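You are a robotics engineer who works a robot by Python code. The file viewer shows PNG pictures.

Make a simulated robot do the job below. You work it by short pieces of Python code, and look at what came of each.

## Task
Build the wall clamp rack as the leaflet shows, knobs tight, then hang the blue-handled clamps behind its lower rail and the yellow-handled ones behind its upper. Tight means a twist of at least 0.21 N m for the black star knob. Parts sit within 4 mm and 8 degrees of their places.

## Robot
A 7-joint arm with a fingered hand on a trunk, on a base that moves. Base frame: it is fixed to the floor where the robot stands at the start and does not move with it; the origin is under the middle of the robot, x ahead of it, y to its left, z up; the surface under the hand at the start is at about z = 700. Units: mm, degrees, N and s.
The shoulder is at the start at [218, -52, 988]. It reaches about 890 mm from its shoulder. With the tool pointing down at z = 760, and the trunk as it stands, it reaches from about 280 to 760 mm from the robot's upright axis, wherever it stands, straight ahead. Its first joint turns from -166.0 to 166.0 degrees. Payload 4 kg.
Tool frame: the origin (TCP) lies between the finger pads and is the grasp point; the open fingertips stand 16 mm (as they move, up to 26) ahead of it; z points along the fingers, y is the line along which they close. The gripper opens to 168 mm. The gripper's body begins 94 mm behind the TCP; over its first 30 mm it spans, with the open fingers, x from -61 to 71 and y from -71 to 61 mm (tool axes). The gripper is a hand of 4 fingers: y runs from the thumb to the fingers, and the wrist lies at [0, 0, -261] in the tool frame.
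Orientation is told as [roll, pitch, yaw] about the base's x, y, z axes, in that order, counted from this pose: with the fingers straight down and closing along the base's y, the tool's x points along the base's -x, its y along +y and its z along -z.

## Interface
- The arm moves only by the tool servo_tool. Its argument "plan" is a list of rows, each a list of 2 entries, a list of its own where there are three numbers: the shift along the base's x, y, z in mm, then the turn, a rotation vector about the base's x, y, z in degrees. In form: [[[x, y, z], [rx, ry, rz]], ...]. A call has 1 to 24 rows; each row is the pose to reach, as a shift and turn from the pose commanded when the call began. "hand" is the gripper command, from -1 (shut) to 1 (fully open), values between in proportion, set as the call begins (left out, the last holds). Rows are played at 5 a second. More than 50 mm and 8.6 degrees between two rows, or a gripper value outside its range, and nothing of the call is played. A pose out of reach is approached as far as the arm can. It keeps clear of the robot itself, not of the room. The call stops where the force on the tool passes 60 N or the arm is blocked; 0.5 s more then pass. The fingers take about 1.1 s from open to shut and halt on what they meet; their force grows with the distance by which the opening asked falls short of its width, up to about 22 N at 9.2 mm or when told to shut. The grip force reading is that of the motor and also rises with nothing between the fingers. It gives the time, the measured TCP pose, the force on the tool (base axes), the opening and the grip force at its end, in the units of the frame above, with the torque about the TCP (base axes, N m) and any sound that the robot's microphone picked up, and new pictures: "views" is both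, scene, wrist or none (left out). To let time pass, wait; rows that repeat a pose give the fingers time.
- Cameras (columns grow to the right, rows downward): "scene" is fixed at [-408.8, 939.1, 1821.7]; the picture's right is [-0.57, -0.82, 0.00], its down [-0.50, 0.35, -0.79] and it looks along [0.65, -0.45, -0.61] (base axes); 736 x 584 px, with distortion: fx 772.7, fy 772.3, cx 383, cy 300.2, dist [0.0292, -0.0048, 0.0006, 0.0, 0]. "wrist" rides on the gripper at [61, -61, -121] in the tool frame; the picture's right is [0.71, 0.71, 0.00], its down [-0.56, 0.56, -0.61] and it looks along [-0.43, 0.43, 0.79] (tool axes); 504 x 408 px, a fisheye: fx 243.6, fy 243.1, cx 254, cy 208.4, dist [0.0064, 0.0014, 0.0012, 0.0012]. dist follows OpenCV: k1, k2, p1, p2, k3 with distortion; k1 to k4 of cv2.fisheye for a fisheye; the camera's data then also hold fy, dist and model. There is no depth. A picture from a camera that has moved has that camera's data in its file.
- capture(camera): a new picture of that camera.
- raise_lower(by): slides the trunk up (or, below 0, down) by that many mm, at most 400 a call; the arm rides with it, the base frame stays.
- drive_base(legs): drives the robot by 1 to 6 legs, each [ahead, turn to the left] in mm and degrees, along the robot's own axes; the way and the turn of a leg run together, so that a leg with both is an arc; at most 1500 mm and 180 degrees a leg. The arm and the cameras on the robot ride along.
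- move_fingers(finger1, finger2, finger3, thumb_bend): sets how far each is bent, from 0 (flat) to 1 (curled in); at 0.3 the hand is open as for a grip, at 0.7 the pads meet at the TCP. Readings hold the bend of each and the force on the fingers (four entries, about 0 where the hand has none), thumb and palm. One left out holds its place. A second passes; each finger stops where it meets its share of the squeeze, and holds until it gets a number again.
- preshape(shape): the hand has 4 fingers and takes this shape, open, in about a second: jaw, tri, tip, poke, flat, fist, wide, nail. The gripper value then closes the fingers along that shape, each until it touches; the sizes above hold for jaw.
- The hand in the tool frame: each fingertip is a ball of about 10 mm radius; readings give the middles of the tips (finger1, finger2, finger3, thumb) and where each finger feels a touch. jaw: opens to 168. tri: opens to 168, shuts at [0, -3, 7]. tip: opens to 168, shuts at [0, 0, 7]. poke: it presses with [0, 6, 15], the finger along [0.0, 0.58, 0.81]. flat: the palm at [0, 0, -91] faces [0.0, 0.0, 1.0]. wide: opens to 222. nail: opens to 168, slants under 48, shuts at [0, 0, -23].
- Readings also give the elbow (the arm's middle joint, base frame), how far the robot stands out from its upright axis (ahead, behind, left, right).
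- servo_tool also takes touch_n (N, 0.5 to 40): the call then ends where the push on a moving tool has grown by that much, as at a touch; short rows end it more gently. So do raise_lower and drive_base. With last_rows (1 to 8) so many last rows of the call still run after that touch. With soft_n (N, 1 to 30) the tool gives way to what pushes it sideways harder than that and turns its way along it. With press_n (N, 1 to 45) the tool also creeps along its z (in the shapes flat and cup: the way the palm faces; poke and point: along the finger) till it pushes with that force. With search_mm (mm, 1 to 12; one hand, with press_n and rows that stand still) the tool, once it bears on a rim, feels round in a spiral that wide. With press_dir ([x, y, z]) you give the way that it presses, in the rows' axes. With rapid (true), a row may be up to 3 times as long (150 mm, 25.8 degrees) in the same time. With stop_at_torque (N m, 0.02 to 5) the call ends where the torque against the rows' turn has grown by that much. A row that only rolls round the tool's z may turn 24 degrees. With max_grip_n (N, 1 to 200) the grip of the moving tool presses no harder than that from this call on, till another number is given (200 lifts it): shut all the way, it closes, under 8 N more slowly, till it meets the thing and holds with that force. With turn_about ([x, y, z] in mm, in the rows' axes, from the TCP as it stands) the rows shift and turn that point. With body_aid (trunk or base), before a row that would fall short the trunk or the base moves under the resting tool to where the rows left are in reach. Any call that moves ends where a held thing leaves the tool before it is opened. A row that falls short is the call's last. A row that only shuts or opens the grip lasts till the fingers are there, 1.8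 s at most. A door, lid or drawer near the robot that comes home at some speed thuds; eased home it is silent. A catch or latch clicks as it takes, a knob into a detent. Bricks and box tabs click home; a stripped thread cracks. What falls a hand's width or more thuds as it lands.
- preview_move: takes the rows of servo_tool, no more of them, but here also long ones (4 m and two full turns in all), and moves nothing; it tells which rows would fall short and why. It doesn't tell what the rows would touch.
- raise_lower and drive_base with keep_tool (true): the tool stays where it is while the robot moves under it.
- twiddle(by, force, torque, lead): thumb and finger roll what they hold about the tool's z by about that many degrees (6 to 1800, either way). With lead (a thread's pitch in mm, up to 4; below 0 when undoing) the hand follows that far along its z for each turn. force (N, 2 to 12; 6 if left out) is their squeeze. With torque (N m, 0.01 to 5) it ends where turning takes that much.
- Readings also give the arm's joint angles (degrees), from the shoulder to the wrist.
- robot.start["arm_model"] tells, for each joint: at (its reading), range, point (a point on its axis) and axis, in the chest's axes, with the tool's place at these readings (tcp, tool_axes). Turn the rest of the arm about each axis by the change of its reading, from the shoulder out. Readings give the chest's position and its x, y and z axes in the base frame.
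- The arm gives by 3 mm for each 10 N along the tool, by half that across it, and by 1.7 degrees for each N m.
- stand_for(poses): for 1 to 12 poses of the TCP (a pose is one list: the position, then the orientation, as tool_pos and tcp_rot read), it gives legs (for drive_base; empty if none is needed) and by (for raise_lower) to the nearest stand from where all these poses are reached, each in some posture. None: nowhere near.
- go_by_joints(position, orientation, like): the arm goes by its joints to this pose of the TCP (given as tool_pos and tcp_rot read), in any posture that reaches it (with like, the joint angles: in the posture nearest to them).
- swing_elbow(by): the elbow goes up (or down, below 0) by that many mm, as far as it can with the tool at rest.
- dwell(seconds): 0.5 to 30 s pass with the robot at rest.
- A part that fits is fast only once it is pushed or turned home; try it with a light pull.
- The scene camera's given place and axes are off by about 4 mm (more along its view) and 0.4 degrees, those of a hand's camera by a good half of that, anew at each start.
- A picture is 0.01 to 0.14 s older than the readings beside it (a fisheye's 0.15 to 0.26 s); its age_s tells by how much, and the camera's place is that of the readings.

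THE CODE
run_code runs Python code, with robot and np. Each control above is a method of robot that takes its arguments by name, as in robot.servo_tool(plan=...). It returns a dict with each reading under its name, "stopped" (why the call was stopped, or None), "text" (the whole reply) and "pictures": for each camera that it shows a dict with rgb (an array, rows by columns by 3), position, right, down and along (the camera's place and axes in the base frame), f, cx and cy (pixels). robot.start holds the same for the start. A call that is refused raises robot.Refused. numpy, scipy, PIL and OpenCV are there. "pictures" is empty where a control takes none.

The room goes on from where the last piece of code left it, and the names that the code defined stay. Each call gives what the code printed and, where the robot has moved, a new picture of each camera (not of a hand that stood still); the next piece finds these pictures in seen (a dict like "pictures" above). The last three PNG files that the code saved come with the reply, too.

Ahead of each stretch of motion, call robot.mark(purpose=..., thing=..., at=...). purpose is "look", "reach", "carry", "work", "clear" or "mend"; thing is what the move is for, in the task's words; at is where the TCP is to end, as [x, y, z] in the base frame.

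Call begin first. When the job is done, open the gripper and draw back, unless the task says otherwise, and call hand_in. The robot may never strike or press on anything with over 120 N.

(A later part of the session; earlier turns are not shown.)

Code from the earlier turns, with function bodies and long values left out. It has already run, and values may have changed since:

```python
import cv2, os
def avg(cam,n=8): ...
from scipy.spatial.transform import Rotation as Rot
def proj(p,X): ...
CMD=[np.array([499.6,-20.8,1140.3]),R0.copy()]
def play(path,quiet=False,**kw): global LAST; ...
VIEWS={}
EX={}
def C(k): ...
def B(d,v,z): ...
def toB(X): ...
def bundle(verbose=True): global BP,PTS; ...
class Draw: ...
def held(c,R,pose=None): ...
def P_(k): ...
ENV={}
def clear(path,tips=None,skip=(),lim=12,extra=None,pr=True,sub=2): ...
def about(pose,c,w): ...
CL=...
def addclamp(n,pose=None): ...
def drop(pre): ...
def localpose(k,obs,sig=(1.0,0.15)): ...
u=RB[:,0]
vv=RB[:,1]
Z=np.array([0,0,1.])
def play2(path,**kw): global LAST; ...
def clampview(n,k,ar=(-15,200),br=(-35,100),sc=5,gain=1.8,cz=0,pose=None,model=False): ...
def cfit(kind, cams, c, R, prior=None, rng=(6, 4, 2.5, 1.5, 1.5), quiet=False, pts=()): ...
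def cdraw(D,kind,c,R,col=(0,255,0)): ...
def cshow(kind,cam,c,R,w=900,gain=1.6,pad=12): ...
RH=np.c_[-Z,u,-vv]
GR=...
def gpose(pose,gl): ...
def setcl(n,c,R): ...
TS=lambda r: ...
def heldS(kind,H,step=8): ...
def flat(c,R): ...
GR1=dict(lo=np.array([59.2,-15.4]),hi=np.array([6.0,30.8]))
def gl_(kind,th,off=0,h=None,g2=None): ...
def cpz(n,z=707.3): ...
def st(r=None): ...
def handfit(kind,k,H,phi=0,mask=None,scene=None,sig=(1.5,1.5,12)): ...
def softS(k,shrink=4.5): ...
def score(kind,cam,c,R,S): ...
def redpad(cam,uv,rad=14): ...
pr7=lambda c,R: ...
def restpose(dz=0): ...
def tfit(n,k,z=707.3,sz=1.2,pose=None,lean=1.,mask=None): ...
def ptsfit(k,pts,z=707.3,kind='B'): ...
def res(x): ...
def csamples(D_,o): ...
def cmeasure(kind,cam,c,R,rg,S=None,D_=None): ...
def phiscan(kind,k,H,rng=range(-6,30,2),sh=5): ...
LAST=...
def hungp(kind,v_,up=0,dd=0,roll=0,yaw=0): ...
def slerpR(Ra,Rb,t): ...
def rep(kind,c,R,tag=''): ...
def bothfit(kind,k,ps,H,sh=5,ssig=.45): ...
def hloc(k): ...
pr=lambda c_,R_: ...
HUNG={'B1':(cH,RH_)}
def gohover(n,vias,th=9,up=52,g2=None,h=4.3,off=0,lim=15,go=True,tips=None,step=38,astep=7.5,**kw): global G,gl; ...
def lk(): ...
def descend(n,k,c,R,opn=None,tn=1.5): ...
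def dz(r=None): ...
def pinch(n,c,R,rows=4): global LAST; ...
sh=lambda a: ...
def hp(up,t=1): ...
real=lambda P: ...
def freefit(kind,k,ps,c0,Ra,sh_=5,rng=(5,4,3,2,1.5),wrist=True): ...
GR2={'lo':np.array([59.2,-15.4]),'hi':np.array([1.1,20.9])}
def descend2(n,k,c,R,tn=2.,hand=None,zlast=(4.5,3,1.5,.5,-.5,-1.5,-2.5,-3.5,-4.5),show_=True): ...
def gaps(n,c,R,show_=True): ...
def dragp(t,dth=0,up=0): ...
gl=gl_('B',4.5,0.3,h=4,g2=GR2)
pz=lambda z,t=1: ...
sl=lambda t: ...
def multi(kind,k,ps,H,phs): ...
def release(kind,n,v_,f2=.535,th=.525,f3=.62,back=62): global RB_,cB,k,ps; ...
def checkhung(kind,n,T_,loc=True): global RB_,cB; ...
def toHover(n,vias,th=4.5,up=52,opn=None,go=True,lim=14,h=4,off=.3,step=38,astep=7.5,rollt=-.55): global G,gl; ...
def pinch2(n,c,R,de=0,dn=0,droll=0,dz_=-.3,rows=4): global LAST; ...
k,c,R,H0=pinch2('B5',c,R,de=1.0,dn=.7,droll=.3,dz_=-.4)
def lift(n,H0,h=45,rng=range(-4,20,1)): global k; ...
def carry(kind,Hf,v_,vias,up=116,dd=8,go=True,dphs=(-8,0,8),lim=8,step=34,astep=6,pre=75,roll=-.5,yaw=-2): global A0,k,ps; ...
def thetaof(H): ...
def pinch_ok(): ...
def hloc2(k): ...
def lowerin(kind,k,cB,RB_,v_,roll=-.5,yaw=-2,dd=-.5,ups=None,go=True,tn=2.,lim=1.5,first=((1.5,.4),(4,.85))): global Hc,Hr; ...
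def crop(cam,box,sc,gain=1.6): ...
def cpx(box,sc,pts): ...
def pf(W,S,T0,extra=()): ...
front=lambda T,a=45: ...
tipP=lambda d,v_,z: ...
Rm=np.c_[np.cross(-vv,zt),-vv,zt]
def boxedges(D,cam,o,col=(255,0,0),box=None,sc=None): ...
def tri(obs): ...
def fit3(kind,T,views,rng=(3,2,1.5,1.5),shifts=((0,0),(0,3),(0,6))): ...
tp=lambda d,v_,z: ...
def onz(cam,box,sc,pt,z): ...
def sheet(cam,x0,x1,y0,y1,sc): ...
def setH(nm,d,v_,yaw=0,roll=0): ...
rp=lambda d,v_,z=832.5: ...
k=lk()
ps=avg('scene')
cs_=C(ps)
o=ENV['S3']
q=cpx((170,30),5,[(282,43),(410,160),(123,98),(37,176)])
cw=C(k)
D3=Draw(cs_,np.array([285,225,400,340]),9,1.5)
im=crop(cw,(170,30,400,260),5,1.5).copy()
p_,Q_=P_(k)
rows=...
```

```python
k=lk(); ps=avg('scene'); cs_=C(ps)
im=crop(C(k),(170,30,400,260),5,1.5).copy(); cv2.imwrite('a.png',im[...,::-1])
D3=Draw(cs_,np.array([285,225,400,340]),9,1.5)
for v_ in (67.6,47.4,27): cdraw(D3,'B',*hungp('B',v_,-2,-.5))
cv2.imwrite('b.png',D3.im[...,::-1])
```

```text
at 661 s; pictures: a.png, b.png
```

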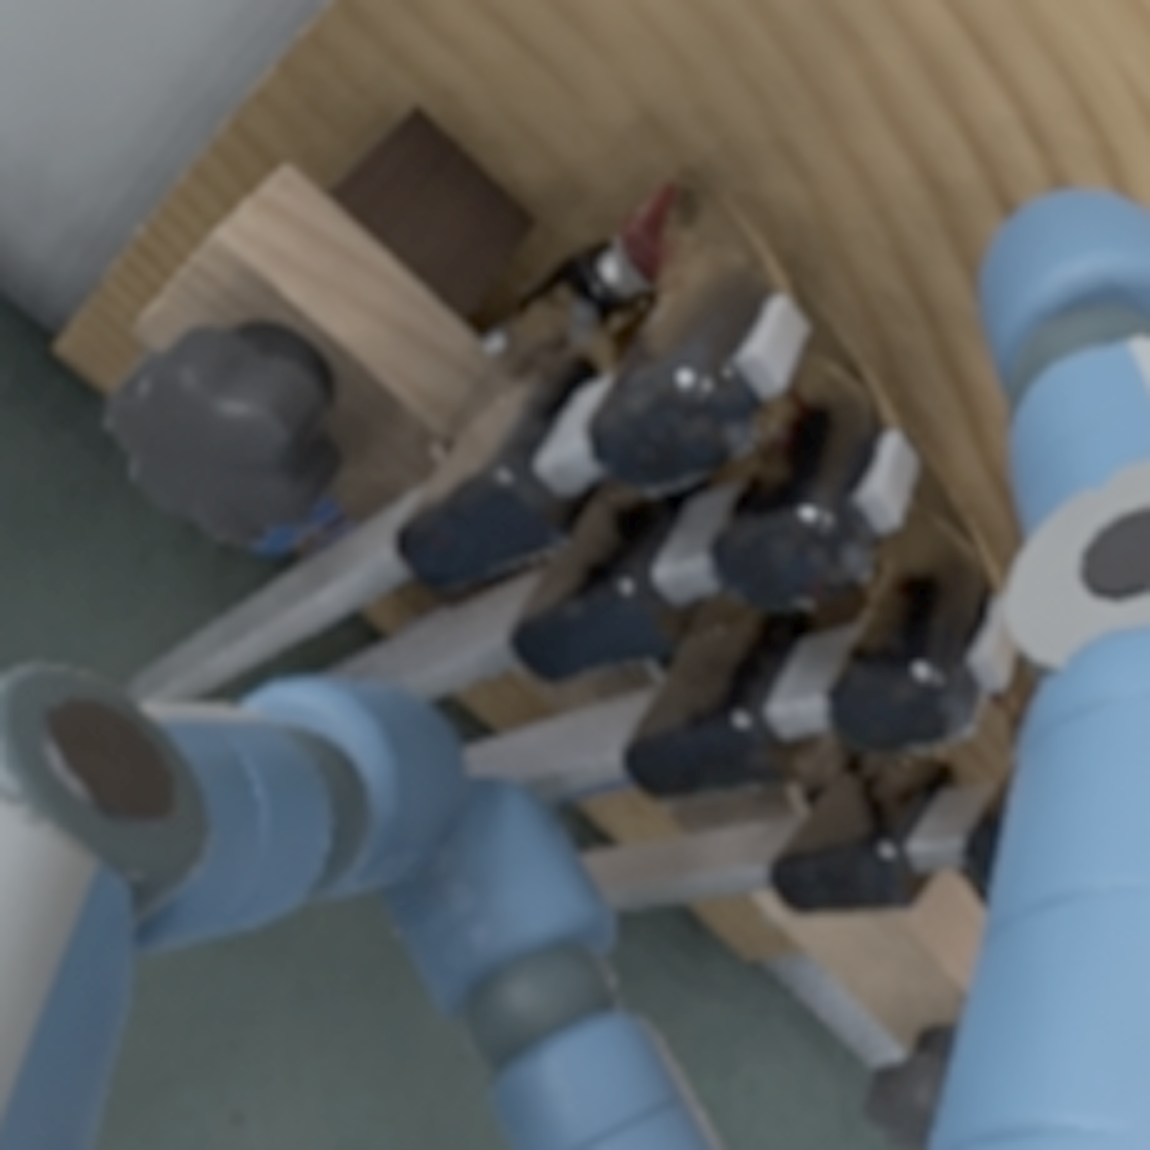

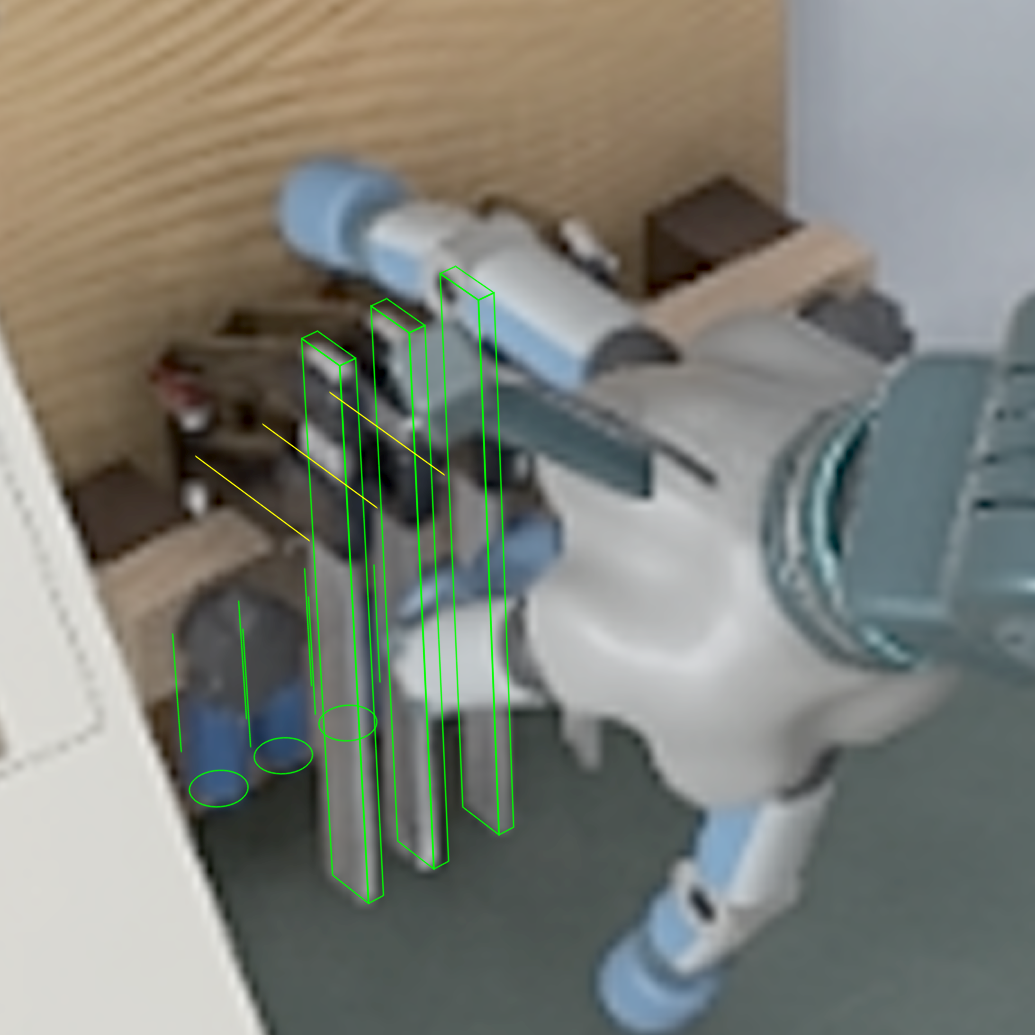

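```python
q=cpx((170,30),5,[(417,106),(533,222),(287,162),(212,232),(52,350)])
localpose(k,{'s3c':q[0],'s3d':q[1],'rLb':q[2],'rLf':q[3],'bBL':q[4]},(2.5,.25)); cw=C(k); print('hand',toB(P_(k)[0]),toB(np.array(LAST['tool_pos'])))
for nm,hd in(('B1',(778,340)),('B2',(893,478)),('B6',(993,640))): print(nm,onz(cw,(170,30),5,hd,897.5))
for nm,hd in(('B1',(408,552)),('B2',(520,648)),('B6',(632,762)),('B5',(776,878))): print(nm,'collar',onz(cw,(170,30),5,hd,844.5))
print('B1 ball',onz(cw,(170,30),5,(617,268),853))
setH('B1',70.5,67.8,2); setH('B2',70.5,48.5,2); setH('B6',70.5,27,0)
rows=[(97,30),(93,5),(87,-2),(82,-2.5),(80,-3),(79.6,-7),(80,-11),(80.5,-15),(84,-15),(89,-8),(88,0),(82,2),(77,1.5),(76.5,-2),(77,-5),(77.5,-7.5),(78,-9),(78,-9),(79,-6),(86,-4),(97,-8),(101,-15),(101,-15)]
real=[rp(d,v_-1.7,830.5) for d,v_ in rows]; print({a:b for a,b in clear(real,lim=8,pr=False,skip=('B5',)).items()})
```

```text
local [ 1.76 -1.48  1.34 -0.21 -0.13 -0.46] [-0.12  1.79  1.13  0.93 -1.58 -1.18  0.12 -1.09  0.95 -0.04]
hand [105.24  48.66 837.71] [106.99  52.27 836.1 ]
B1 [71.3 71.3]
B2 [70.5 51.8]
B6 [73.4 29.9]
B1 collar [79.  73.2]
B2 collar [78.2 53.8]
B6 collar [79.2 31.1]
B5 collar [75.8 -1.7]
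B1 ball [18.2 71.7]
{'B6bar': (2.8, 'f4d', 12), 'B6fj': (6.8, 'f1d', 0), 'B6col': (0.6, 'f4d', 12)}
at 661 s; pictures: none, as the robot has not moved
```

```python
rows=[(97,30),(93,5),(87,-2),(82.5,-2.5),(80.3,-3),(79.8,-7),(80,-11),(80.4,-15),(80.8,-19),(81.2,-23),(81.5,-27),(81.5,-28),(86,-28),(95,-25),(101,-20),(101,-20)]
r=play2([tp(d,v_,830.5) for d,v_ in rows],touch_n=6); st()
```

```text
666.2 None F [ 0.12 -0.72 -0.4 ] tq 0.001 tcp [105.62 -18.55 834.1 ] fk [106.54 -18.64 834.24] [180.  35.  -0.] [65.7, -116.9, 47.0, 110.7, 37.4, -18.9, 133.4] [0.1, 0.0, 0.1, 0.0, 0.0, 0.0] None
666.2 tip pos [717.1, 205.1, 834.1] [-0.1, 55.1, -173.5] F [0.2, -0.7, -0.4] tq [0.01, 0.02, 0.02] bend [0.27, 0.71, 0.28, 0.7] ff [0.1, 0.0, 0.1, 0.0, 0.0, 0.0] tips [[98.7, 0.1, 5.5], [0.2, 7.0, 7.1], [-96.9, 0.5, 5.3], [-0.3, -6.1, 4.9]] touch-tip [None, None, None, None] None None
at 666 s; pictures: scene, wrist
```

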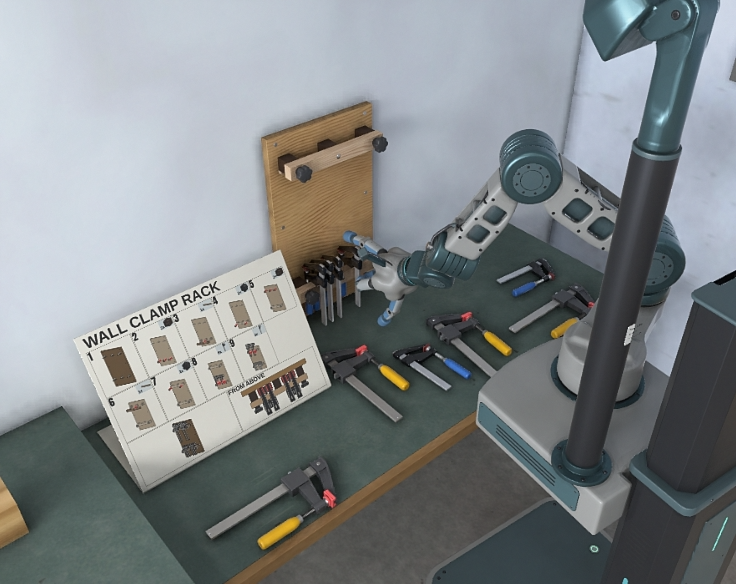

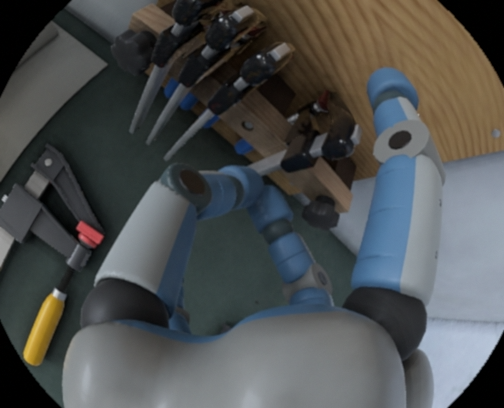

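```python
k=lk(); ps=avg('scene'); cs_=C(ps)
D=Draw(C(k),np.array([130,10,400,280]),4.5,1.5)
D3=Draw(cs_,np.array([285,225,400,340]),9,1.5)
for v_ in (67.6,47.4,27,-27):
    cdraw(D3,'B',*hungp('B',v_,-2,-.5))
cv2.imwrite('a.png',D.im[...,::-1]); cv2.imwrite('b.png',D3.im[...,::-1])
```

```text
at 666 s; pictures: a.png, b.png
```

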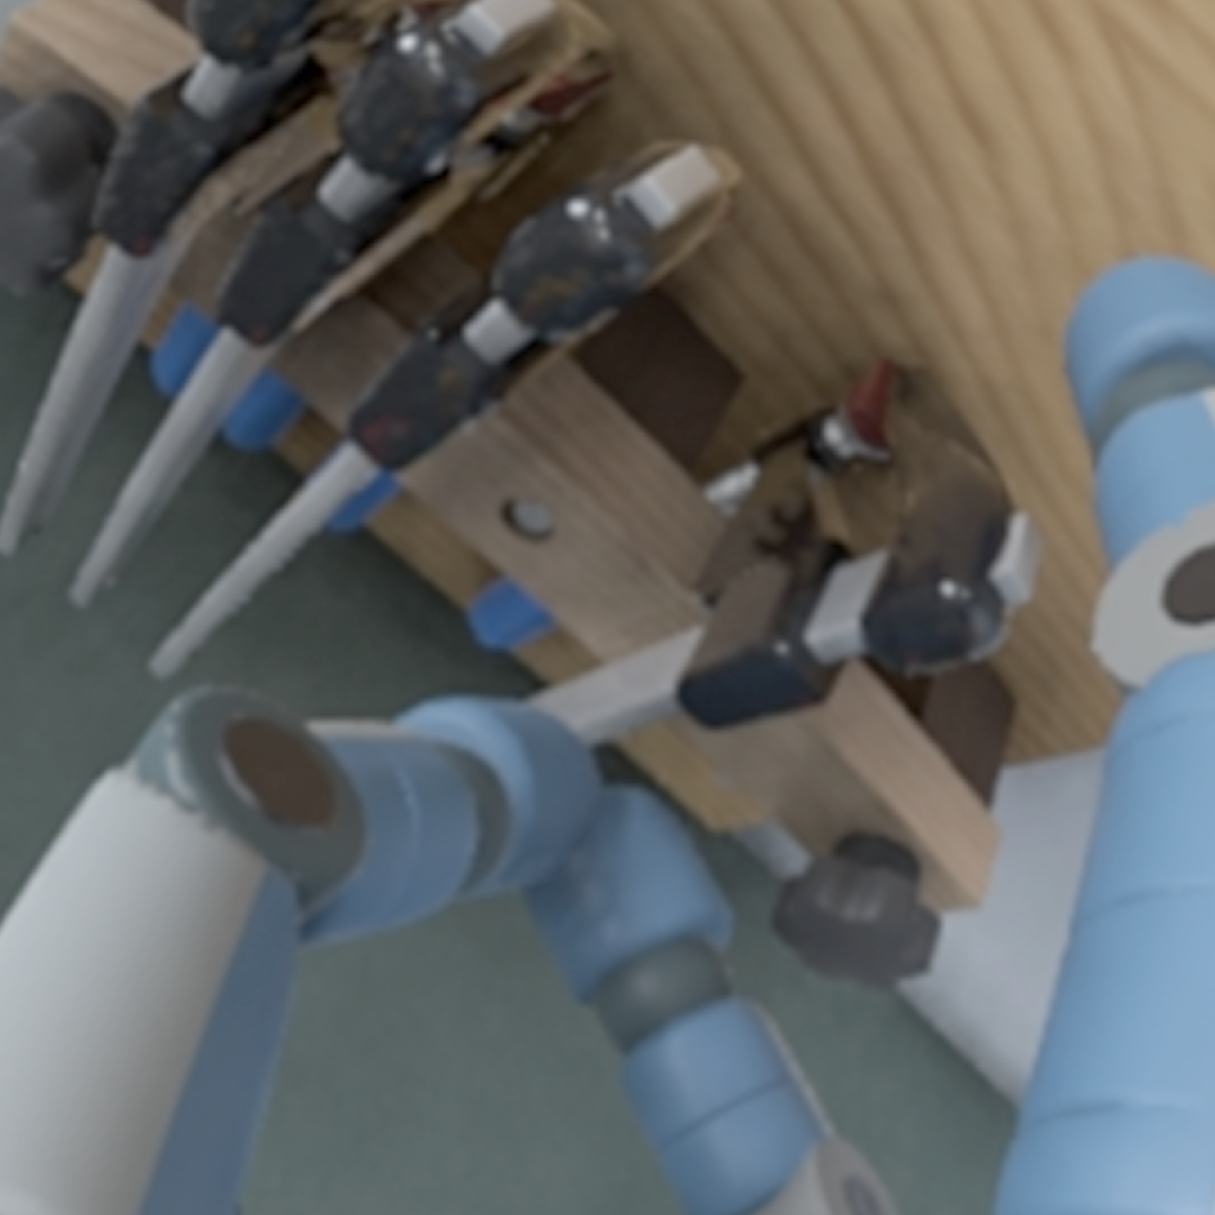

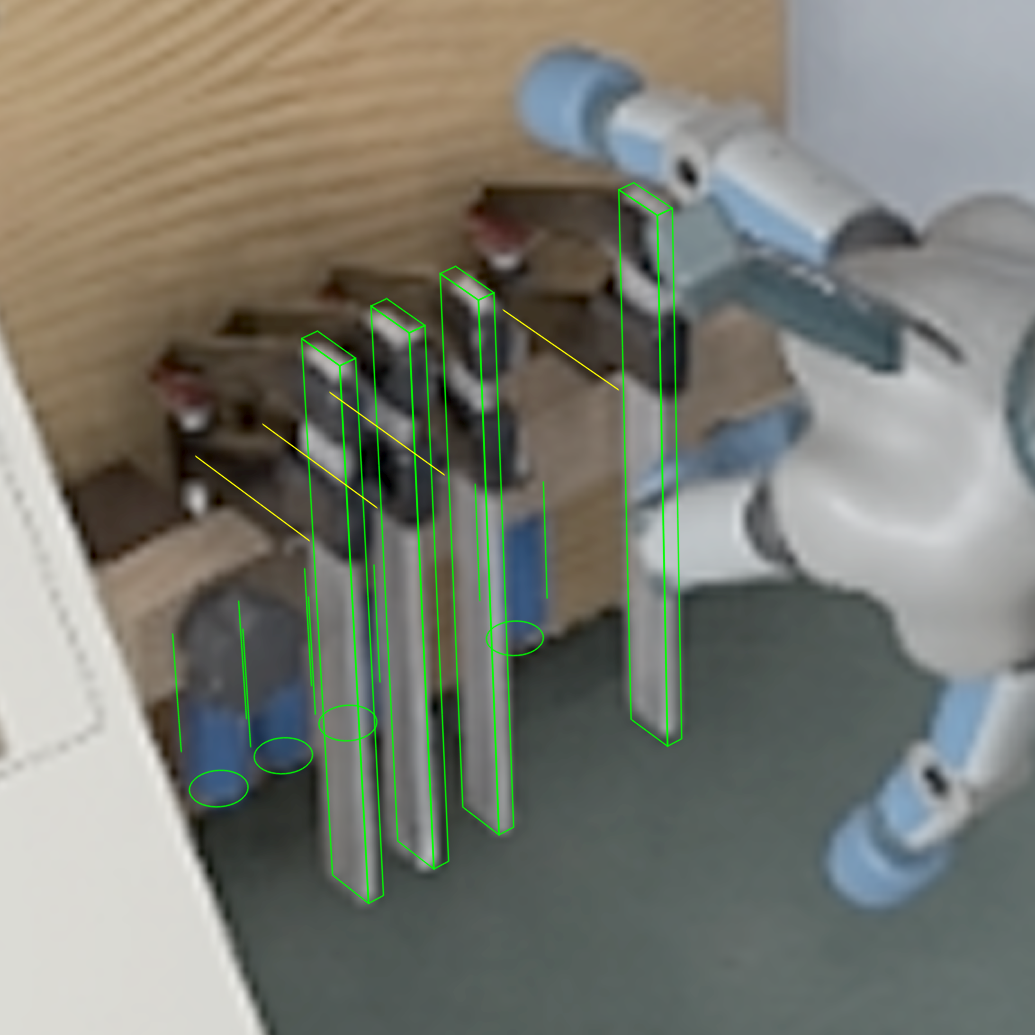

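```python
o=ENV['S1']; PTS['s1d']=o[1]+o[2]@(np.array([1,-1,1])*o[3])
q=cpx((130,10),4.5,[(528,519),(745,379),(718,833)])
localpose(k,{'hLM':q[0],'s1d':q[1],'bBR':q[2]},(2.5,.25)); print('hand',toB(P_(k)[0]),toB(np.array(LAST['tool_pos'])))
def railfit(kind,T,views,zr=None,rng=(3,2,1.5,1.5),shifts=((0,0),(2,2),(-2,-2),(0,3),(0,-3))):
    g=GR[kind]; zr=zr or g['z']+14-2.; out=[]
    for dd,dv in shifts:
        c0=T[0]-u*dd+vv*dv; Ra=T[1]
        def pr(c,R):
            w=np.degrees(Rot.from_matrix(R@RH.T).as_rotvec()); return np.r_[(c-c0)[:2]/8,((c+R@np.array([g['ar'],25,0]))[2]-zr)/.3,w@u/1,w@vv/.6,w[2]/6]
        cams=[(C(x),softS(x,4) if isinstance(x,str) else None,.8 if isinstance(x,str) else .5,1 if isinstance(x,str) else .5) for x in views]
        c,R=cfit(kind,cams,c0,Ra,pr,rng=rng,quiet=True); s_=[round(float(score(kind,cam,c,R,S)),1) for cam,S,_,_ in cams]; out.append((sum(s_),c,R,s_))
    _,c,R,s_=max(out,key=lambda x:x[0]); rep(kind,c,R,str(s_)); return c,R
D=Draw(C(k),np.array([110,0,400,260]),4.5,1.5)
for nm,v_ in(('B1',68),('B2',48),('B6',27),('B5',-27)):
    T=railfit('B',hungp('B',v_,-2,-.5,0,2),[k,ps]); HUNG[nm]=T; drop(nm); addclamp(nm,T); cdraw(D,'B',*T)
cv2.imwrite('a.png',D.im[...,::-1])
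```

```text
local [ 0.85 -5.33  3.33 -0.18 -0.17  0.3 ] [ 0.92  1.88 -0.6  -1.91 -0.07 -0.29]
hand [104.69 -25.43 838.06] [105.62 -18.55 834.1 ]
[52.1, 68.1] bar@rail [ 72.2  70.4 833.6] handle end [ 13.8  68.4 734.3] pad [ 15.4  68.5 858.8] rot about u,v,z [-0.02 -0.72 -1.96]
[46.2, 69.6] bar@rail [ 71.5  50.8 833.4] handle end [ 12.3  48.9 734.6] pad [ 15.   48.  859.1] rot about u,v,z [ 0.44 -1.24 -2.65]
[51.5, 66.5] bar@rail [ 74.2  28.8 833.5] handle end [ 16.3  30.9 734. ] pad [ 17.3  31.  858.5] rot about u,v,z [-0.07 -0.5   2.19]
[33.6, 63.0] bar@rail [ 65.7 -30.2 833.6] handle end [  8.8 -30.5 733.4] pad [  8.5 -30.9 857.9] rot about u,v,z [ 0.21  0.13 -0.67]
at 666 s; pictures: a.png
```

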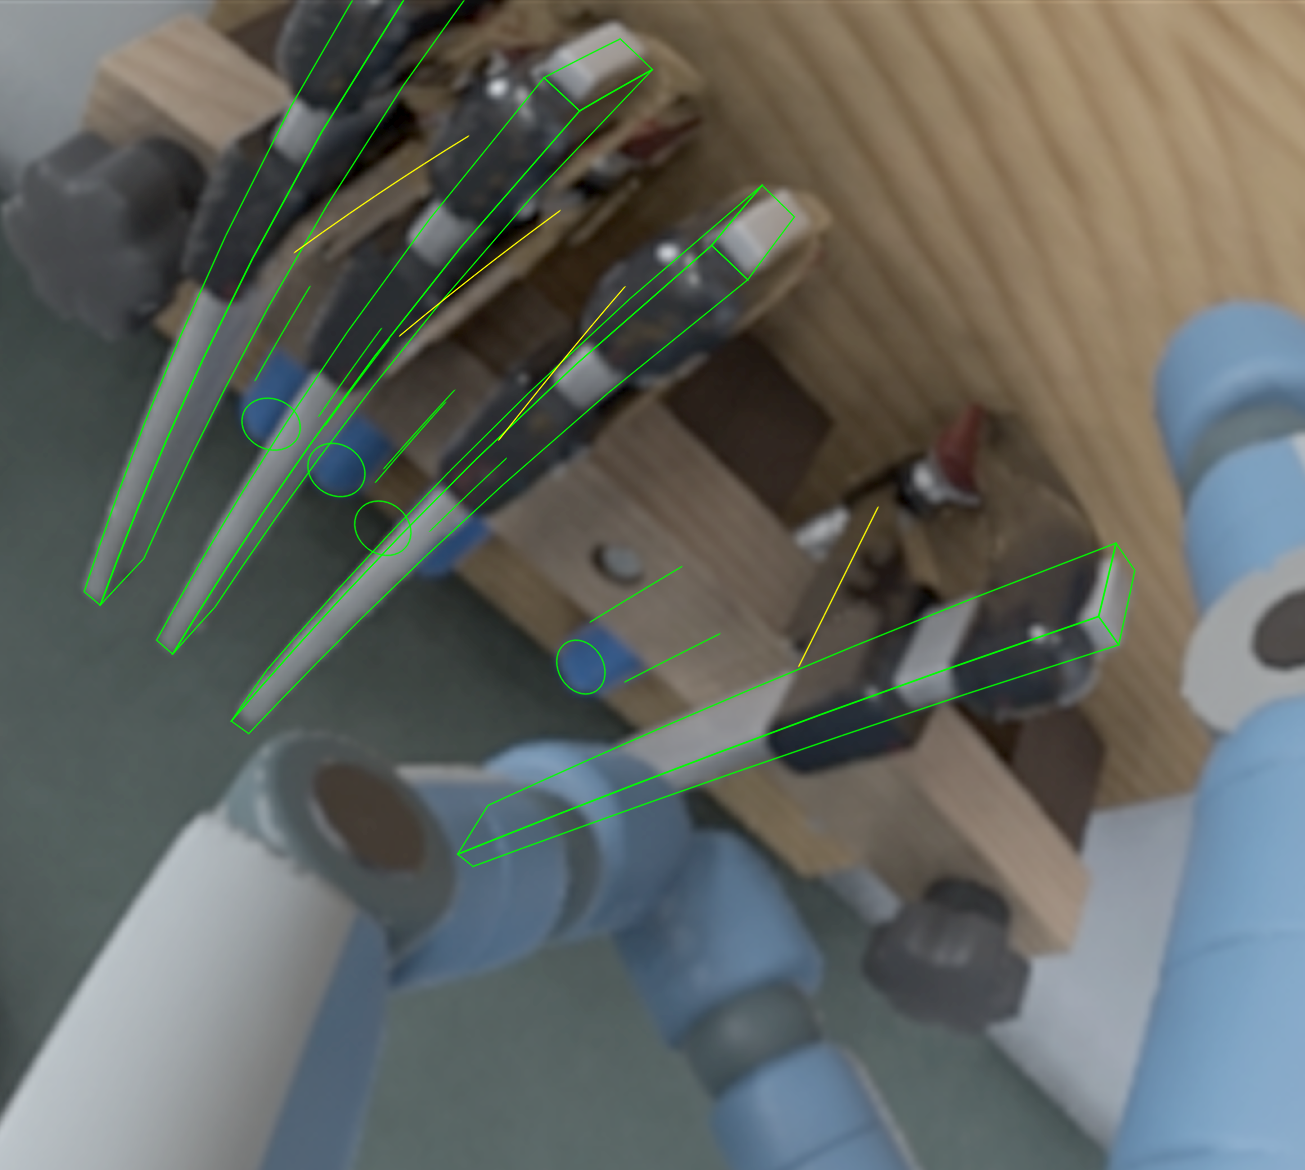

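```python
EX.pop(k); localpose(k,{'hLM':q[0],'bBR':q[2]},(1.5,.2)); print('hand',toB(P_(k)[0]))
for nm,v_ in(('B1',68),('B2',48),('B6',27),('B5',-27)):
    T=railfit('B',hungp('B',v_,-2,-.5,0,2),[ps],shifts=((0,0),(2,2),(-2,-2))); T2=railfit('B',T,[k,ps],shifts=((0,0),(2,0),(-2,0))); HUNG[nm]=T2; drop(nm); addclamp(nm,T2)
```

```text
local [ 2.04 -5.21  1.48 -0.2  -0.26 -0.02] [ 0.59  0.76  0.19 -0.91]
hand [103.66 -25.85 836.35]
[70.7] bar@rail [ 69.6  68.6 833.4] handle end [ 12.1  66.9 733.6] pad [ 12.6  67.2 858.1] rot about u,v,z [-0.13 -0.21 -1.46]
[50.9, 70.0] bar@rail [ 71.   69.7 833.6] handle end [ 12.9  67.5 734.2] pad [ 14.2  67.8 858.7] rot about u,v,z [-0.11 -0.57 -1.99]
[70.2] bar@rail [ 69.6  49.1 833.3] handle end [ 11.8  46.3 733.7] pad [ 12.7  46.  858.2] rot about u,v,z [ 0.14 -0.43 -3.09]
[48.7, 68.2] bar@rail [ 70.1  50.2 833.2] handle end [ 11.7  45.3 734.1] pad [ 13.7  44.8 858.6] rot about u,v,z [ 0.25 -0.9  -5.35]
[70.0] bar@rail [ 70.3  26.  833.4] handle end [ 12.9  25.9 733.6] pad [ 13.3  25.6 858.1] rot about u,v,z [ 0.14 -0.21 -0.27]
[48.4, 66.9] bar@rail [ 71.4  27.5 833.6] handle end [ 13.5  26.1 734. ] pad [ 14.5  25.7 858.5] rot about u,v,z [ 0.21 -0.43 -1.66]
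[65.2] bar@rail [ 66.7 -29.5 833.5] handle end [  9.7 -30.2 733.5] pad [  9.6 -29.9 858. ] rot about u,v,z [-0.15  0.02 -0.45]
[34.1, 65.1] bar@rail [ 66.  -29.9 833.3] handle end [  8.3 -31.  733.6] pad [  9.1 -30.6 858.1] rot about u,v,z [-0.2  -0.36 -0.72]
at 666 s; pictures: none, as the robot has not moved
```

```python
EX.pop(k,None); setH('B5',68,-28.7,0)
cs_=C(ps)
c4,R4=cpz('B4'); c4,R4=cfit('B',[(cs_,None,.5,.6)],c4,R4,lambda c,R:np.r_[((c+R@np.array([80.,0,0]))[2]-708.5)/.3,(np.degrees(R[2,0])-1.1)/.3,(np.degrees(R[2,1])-1.5)/.5],rng=(4,3,2,2)); print(c4,np.degrees(np.arctan2(R4[1,0],R4[0,0])),CL['B4'])
for g2,nm in((GR2,148),({'lo':GR1['lo'],'hi':np.array([-1,16.])},152)):
  for th in (0,2,4.5):
    G_=gpose(flat(*cpz('B4')),gl_('B',th,.3,h=4,g2=g2)); f1=G_[0]+G_[1]@TS(42)[0]; cy,Ry_=cpz('Y2',712)
    print(nm,th,'f1 in Y2',(Ry_.T@(f1-cy)).round(1),{a:b[:2] for a,b in clear([G_],TS(42),lim=12,pr=False,skip=('table','B4')).items()})
im=np.vstack([clampview('Y2',kk,(-20,260),(-40,110),5,1.8,7,pose=cpz('Y2',712)) for kk in (k,ps)]); cv2.imwrite('a.png',im[...,::-1])
```

```text
radial {'bar': (32, 0.07), 'cross': (9, 0.16), 'handle': (18, 0.14), 'neck': (10, 0.49), 'tail': (5, 0.44)}
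[609.58 201.26 706.49] -171.25969005735396 [606, 194, 186.5]
148 0 f1 in Y2 [50.2 37.3 19.3] {'Y2fj2': (9.2, 'f1t'), 'Y2pad': (7.8, 'f1d'), 'Y2col': (11.9, 'f1t'), 'Y2arm': (2.3, 'f1t'), 'Y1bar': (6.3, 'f3t')}
148 2 f1 in Y2 [49.8 36.8 15. ] {'Y2fj2': (7.1, 'f1t'), 'Y2pad': (5.9, 'f1d'), 'Y2col': (10.2, 'f1t'), 'Y2arm': (-2.0, 'f1t'), 'Y1bar': (10.6, 'f3t')}
148 4.5 f1 in Y2 [49.6 36.3  9.5] {'Y2fj2': (5.9, 'f1t'), 'Y2pad': (4.7, 'f1d'), 'Y2col': (9.3, 'f1t'), 'Y2arm': (-7.5, 'f1t'), 'Y2boss': (11.5, 'f1d')}
152 0 f1 in Y2 [57.5 30.1 19.3] {'Y2col': (5.5, 'f1t'), 'Y2arm': (2.3, 'f1t'), 'Y1bar': (6.3, 'f3t')}
152 2 f1 in Y2 [57.2 29.6 15. ] {'Y2col': (3.2, 'f1t'), 'Y2arm': (-2.0, 'f1t'), 'Y1bar': (10.6, 'f3t')}
152 4.5 f1 in Y2 [57.  29.1  9.5] {'Y2bar': (10.1, 'f1t'), 'Y2col': (2.1, 'f1t'), 'Y2arm': (-7.5, 'f1t')}
at 666 s; pictures: a.png
```

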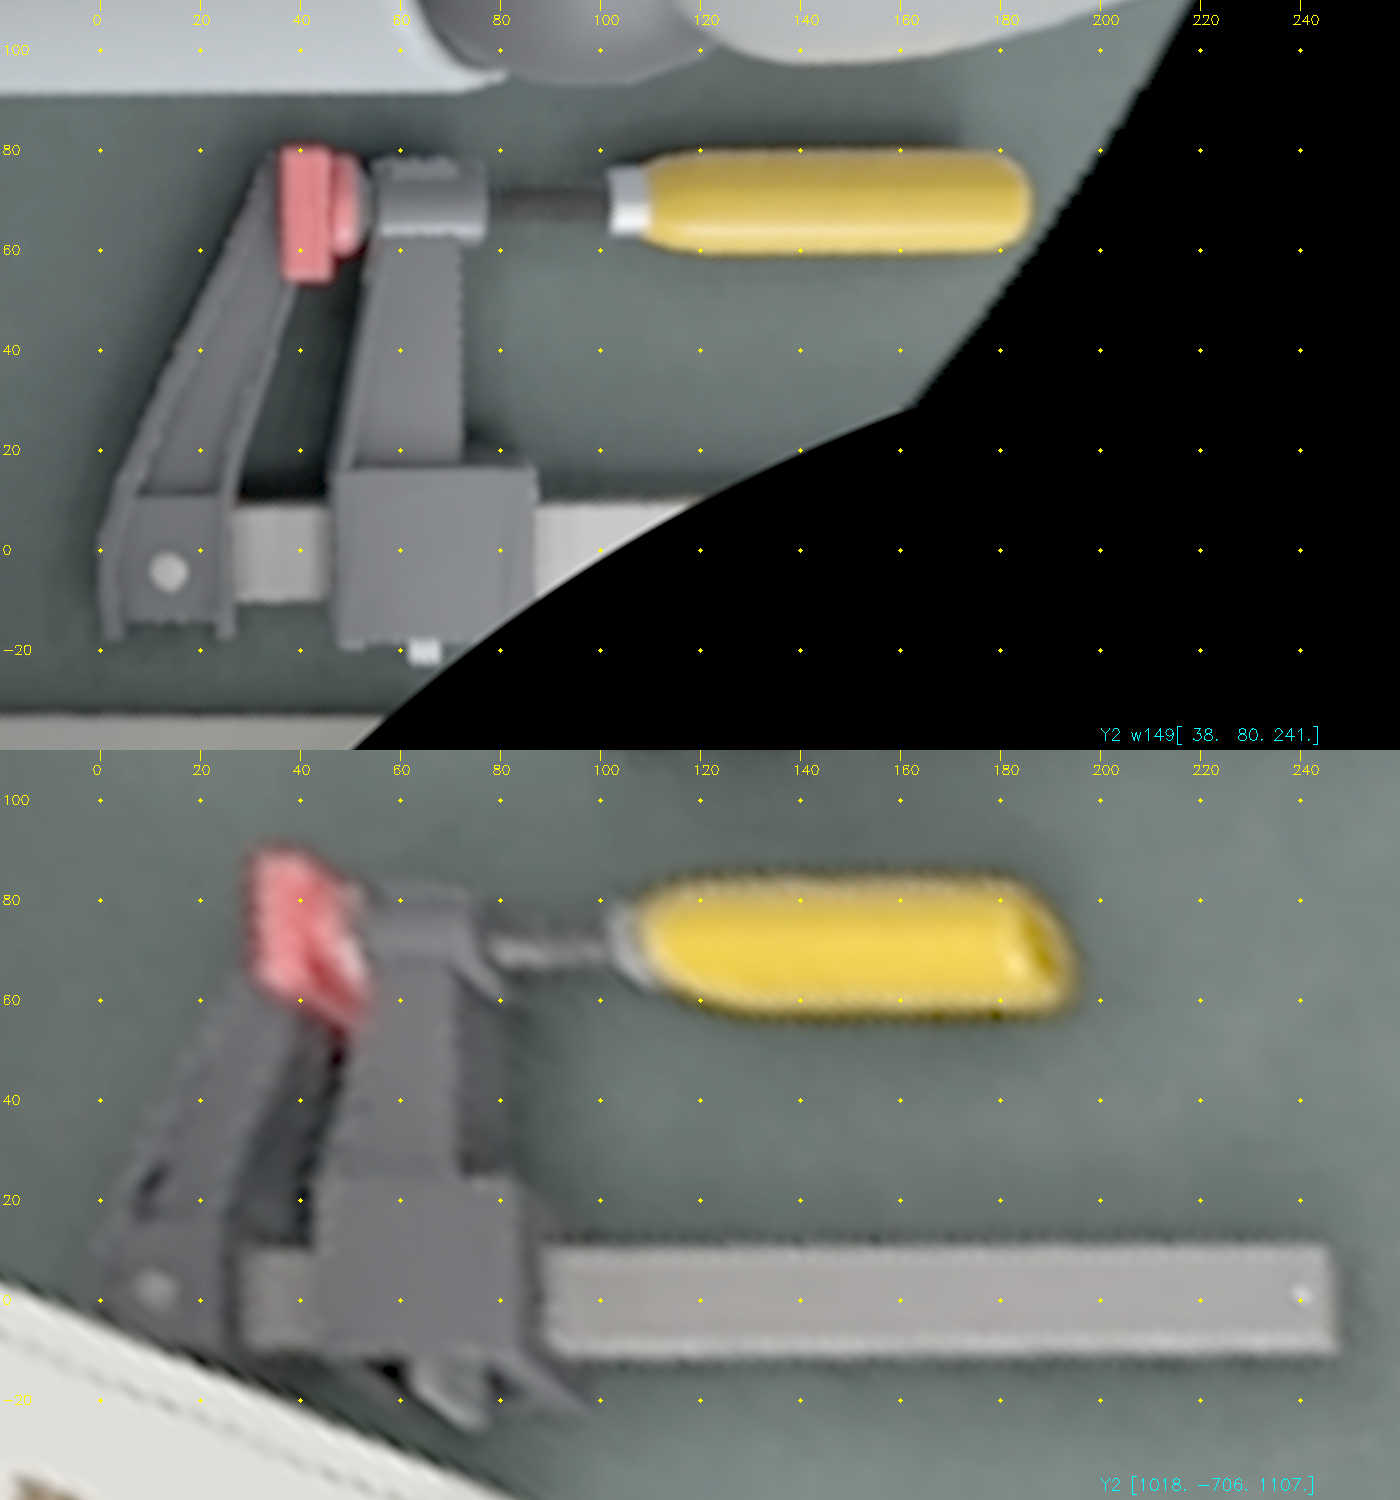

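```python
setcl('B4',c4,R4)
vias4=[((665,200,840),.3)]
_=toHover('B4',vias4,th=-1.2,go=False,rollt=-.2,up=48)
mid4=c4+R4@np.array([30.15,2.75,0])
for dx,dy,tu in((32,0,-10),(38,-4,-10),(30,-5,-14)):
    T_=about(flat(*cpz('B4')),mid4,Z*tu); T_=(T_[0]+[dx,dy,0],T_[1]); G2=gpose(T_,gl_('B',4.5,0.,h=4,g2=GR2))
    print(dx,dy,tu,{a:b[:2] for a,b in clear([G2],TS(42),lim=22,pr=False,skip=('table','B4'),extra=heldS('B',held(*T_,G2))).items()},{a:b[:2] for a,b in clear([G2],[[104,0,2],[0,35,6],[-104,0,2],[0,-35,6]],lim=15,pr=False,skip=('table','B4')).items()})
```

```text
13 rows [   0.2    1.2 -113.3] 
 half {'table': (24.8, 'f3t', 0), 'B6bar': (19.7, 'f4t', 0), 'B6col': (17.1, 'f4d', 0), 'B5bar': (17.4, 'f2t', 0), 'B5fj': (21.9, 'f1d', 0), 'B5fj2': (23.4, 'f1d', 0), 'B5col': (17.4, 'f2t', 0)} 
 open {'B6bar': (11.2, 'f1t', 3), 'B6fj': (8.9, 'f1t', np.float64(3.5)), 'B2bar': (13.5, 'f1t', np.float64(3.5)), 'B2fj': (10.0, 'f1t', 4), 'B1fj': (19.0, 'f1t', 4), 'B1bar': (24.0, 'f1t', 4)} 
 as is {'B5bar': (8.2, 'f1d', 0), 'B5fj': (8.1, 'f1d', 0), 'B5fj2': (9.7, 'f1d', 0), 'B5col': (22.1, 'f2t', 0), 'B6fj': (-2.3, 'f1t', 3), 'B6fj2': (12.9, 'f1t', np.float64(2.5)), 'B6bar': (2.9, 'f1t', 3), 'B6col': (13.9, 'f1t', 4), 'B2bar': (21.7, 'f1t', 4), 'B2fj': (16.3, 'f1t', 4), 'B2col': (20.6, 'f1t', np.float64(4.5))}
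down {'Y2col': (6.6, 'f1t'), 'Y2arm': (4.9, 'f1t'), 'Y1bar': (3.7, 'f3t')}
every row is in reach
32 0 -10 {'Y2fj': (20.6, 'f1t'), 'Y2fj2': (3.2, 'f1d'), 'Y2pad': (16.7, 'f1d'), 'Y2handle': (16.6, 'f4d'), 'Y1bar': (17.2, 'f3t'), 'Y1col': (15.0, 'f3t')} {'Y2fj2': (-6.4, 'f1d'), 'Y2pad': (2.1, 'f1d'), 'Y1col': (6.2, 'f3t')}
38 -4 -10 {'Y2fj2': (9.4, 'f1d'), 'Y2pad': (21.5, 'f1d'), 'Y2handle': (21.6, 'f4d'), 'Y1bar': (16.3, 'f3t'), 'Y1col': (11.3, 'f3t')} {'Y2fj2': (0.2, 'f1d'), 'Y2pad': (7.5, 'f1d'), 'Y1bar': (11.7, 'f3t'), 'Y1col': (0.7, 'f3t'), 'Y1pin': (13.2, 'f3t')}
30 -5 -14 {'Y2fj2': (9.6, 'f1d'), 'Y2pad': (19.6, 'f1d'), 'Y2handle': (18.8, 'f4d'), 'Y1bar': (17.3, 'f3t'), 'Y1col': (21.5, 'f3d')} {'Y2fj2': (-1.1, 'f1d'), 'Y2pad': (4.5, 'f1d'), 'Y1bar': (14.9, 'f3t'), 'Y1col': (10.3, 'f3t')}
at 666 s; pictures: scene, wrist
```

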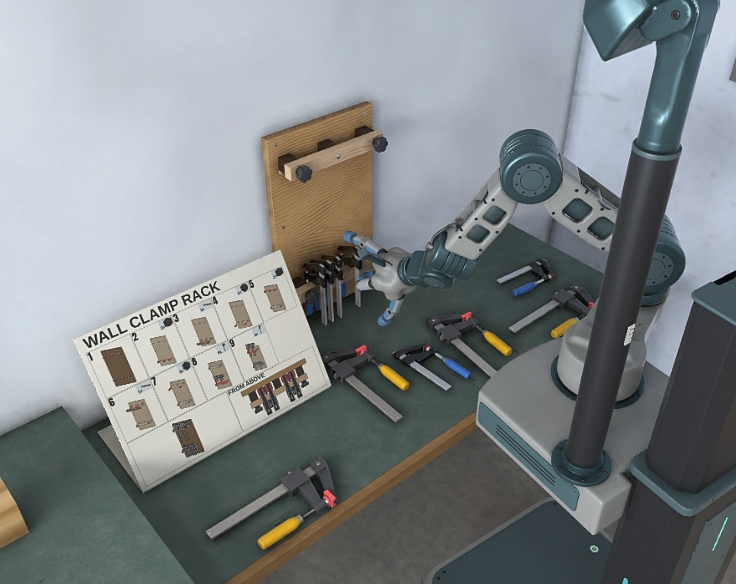

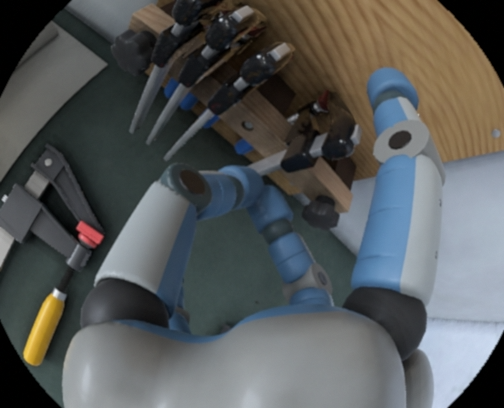

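```python
vias4=[((660,198,846),.03),((605,194,825),.42)]
toHover('B4',vias4,th=-1.2,rollt=-.2,up=48,lim=12)
k=lk(); c,R=tfit('B4',k,mask=softS(k,4)); cv2.imwrite('b.png',cshow('B',C(k),c,R,1000,1.9).im[...,::-1])
assert np.linalg.norm(c[:2]-CL['B4'][:2])<7
setcl('B4',c,R)
Gd=gpose(flat(c,R),gl); print({a:b[:2] for a,b in clear([Gd],TS(42),lim=12,pr=False,skip=('table','B4')).items()})
```

```text
14 rows [   0.2    1.2 -113.3] 
 half {'table': (24.8, 'f3t', 0), 'B6bar': (19.7, 'f4t', 0), 'B6col': (17.1, 'f4d', 0), 'B5bar': (17.4, 'f2t', 0), 'B5fj': (21.9, 'f1d', 0), 'B5fj2': (23.4, 'f1d', 0), 'B5col': (17.4, 'f2t', 0)} 
 open {} 
 as is {'B5bar': (9.5, 'f1d', 0), 'B5fj': (10.8, 'f1d', 0), 'B5fj2': (13.3, 'f1t', 0)}
down {'Y2col': (6.6, 'f1t'), 'Y2arm': (4.9, 'f1t'), 'Y1bar': (3.7, 'f3t')}
every row is in reach
Traceback (most recent call last):
  File "code392", line 2, in <module>
    toHover('B4',vias4,th=-1.2,rollt=-.2,up=48,lim=12)
    ~~~~~~~^^^^^^^^^^^^^^^^^^^^^^^^^^^^^^^^^^^^^^^^^^^
  File "code359", line 14, in toHover
    assert tx.startswith('every') and min([x[0] for o in(o1,o2,o3) for x in o.values()]+[99])>=lim
           ^^^^^^^^^^^^^^^^^^^^^^^^^^^^^^^^^^^^^^^^^^^^^^^^^^^^^^^^^^^^^^^^^^^^^^^^^^^^^^^^^^^^^^^
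AssertionError
at 666 s; pictures: scene, wrist
```

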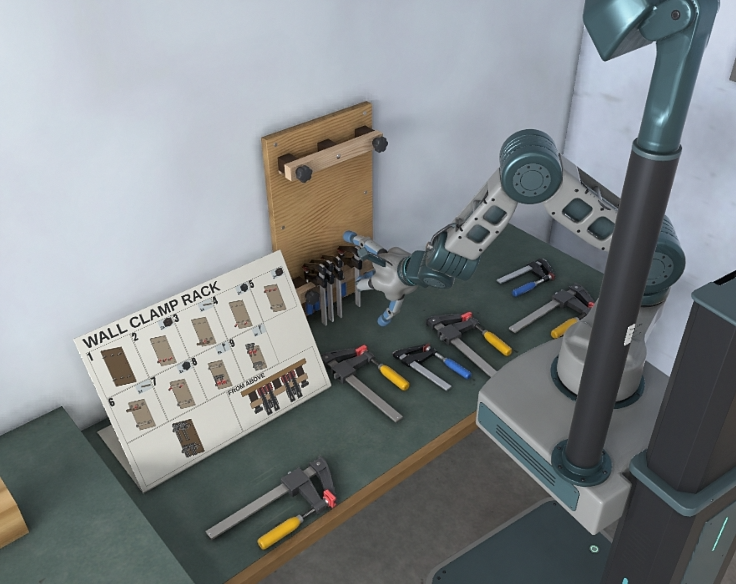

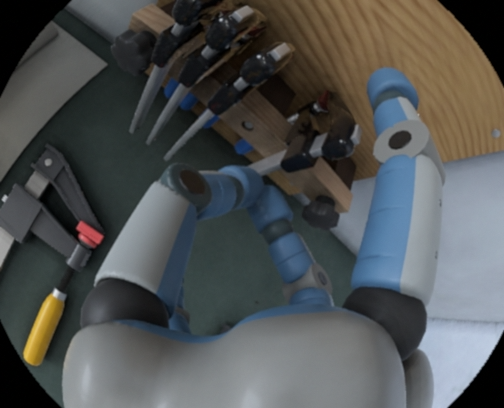

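```python
toHover('B4',vias4,th=-1.2,rollt=-.2,up=48,lim=9)
k=lk(); c,R=tfit('B4',k,mask=softS(k,4)); cv2.imwrite('b.png',cshow('B',C(k),c,R,1000,1.9).im[...,::-1])
assert np.linalg.norm(c[:2]-CL['B4'][:2])<8
setcl('B4',c,R)
Gd=gpose(flat(c,R),gl); print({a:b[:2] for a,b in clear([Gd],TS(42),lim=12,pr=False,skip=('table','B4')).items()})
```

```text
14 rows [   0.2    1.2 -113.3] 
 half {'table': (24.8, 'f3t', 0), 'B6bar': (19.7, 'f4t', 0), 'B6col': (17.1, 'f4d', 0), 'B5bar': (17.4, 'f2t', 0), 'B5fj': (21.9, 'f1d', 0), 'B5fj2': (23.4, 'f1d', 0), 'B5col': (17.4, 'f2t', 0)} 
 open {} 
 as is {'B5bar': (9.5, 'f1d', 0), 'B5fj': (10.8, 'f1d', 0), 'B5fj2': (13.3, 'f1t', 0)}
down {'Y2col': (6.6, 'f1t'), 'Y2arm': (4.9, 'f1t'), 'Y1bar': (3.7, 'f3t')}
every row is in reach
669.2 tip pos [580.4, 191.6, 765.7] [-0.1, 1.0, -113.4] F [-0.2, -0.7, -0.6] tq [-0.02, 0.01, -0.04] bend [0.05, 0.55, 0.05, 0.54] ff [0.0, 0.0, 0.0, 0.1, 0.1, 0.0] tips [[123.6, 0.2, -12.6], [0.3, 41.4, 7.0], [-124.3, -0.2, -12.6], [0.3, -41.6, 6.5]] touch-tip [None, None, None, None] None None
   fisheye {'bar': (13, 0.17), 'cross': (9, 0.4), 'head': (3, 0.97), 'neck': (5, 0.12), 'tail': (5, 0.1)}
B4 w150 [606.21 205.34 705.32] -169.2 [1.33 1.5 ]
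{'Y2col': (1.4, 'f1t'), 'Y2arm': (2.9, 'f1t'), 'Y1bar': (1.7, 'f3t')}
at 669 s; pictures: scene, wrist, b.png
```

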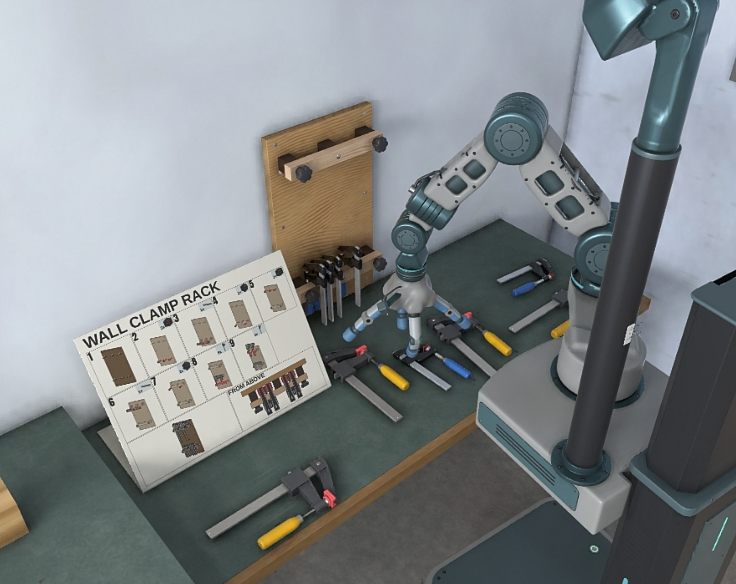

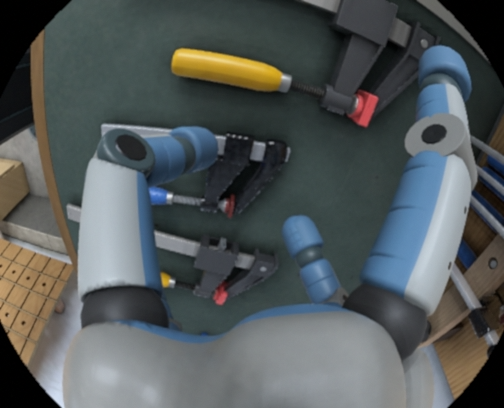

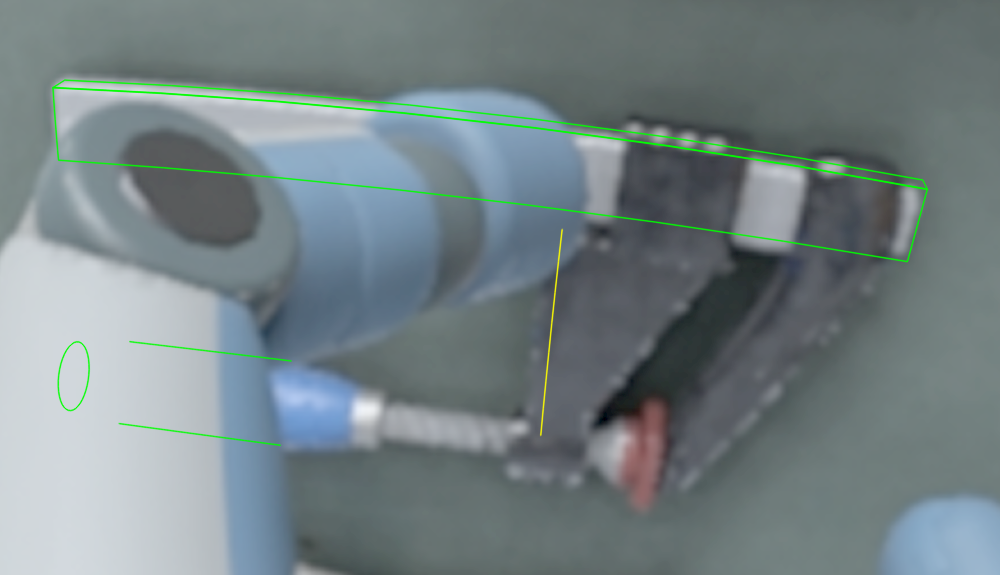

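```python
k,c,R=descend2('B4',k,c,R,tn=1.5,zlast=(4.5,3,2.2,2.2,2.2))
```

```text
672.0 None F [ 0.47 -0.26 -0.8 ] tq 0.02 tcp [245.94  -9.87 721.  ] fk [245.07  -9.7  720.94] [163.4  88.6  45.8] [43.3, -82.0, 44.1, 113.3, -0.7, 21.3, 60.4] [0.0, 0.1, 0.0, 0.1, 0.0, 0.1] None
672.0 tip pos [576.7, 197.8, 721.0] [0.1, 1.4, -111.5] F [-0.11, -0.07, -0.23] tq [0.0, 0.02, 0.02] bend [0.05, 0.55, 0.05, 0.54] ff [0.0, 0.1, 0.0, 0.1, 0.0, 0.1] tips [[123.6, 0.2, -12.6], [0.3, 41.4, 7.0], [-124.3, -0.2, -12.6], [0.3, -41.6, 6.5]] touch-tip [None, None, None, None] None None
   fisheye {'bar': (8, 0.05), 'cross': (9, 0.09), 'head': (3, 0.29), 'neck': (7, 0.18), 'tail': (5, 0.1)}
B4 w151 [608.24 202.48 706.72] -171.7 [1.29 1.47]
thumb gap,n,c 9.2 0.8 6.9  f2 gap,n,c 5.3 -2.6 7.2
at 672 s; pictures: scene, wrist, a.png
```

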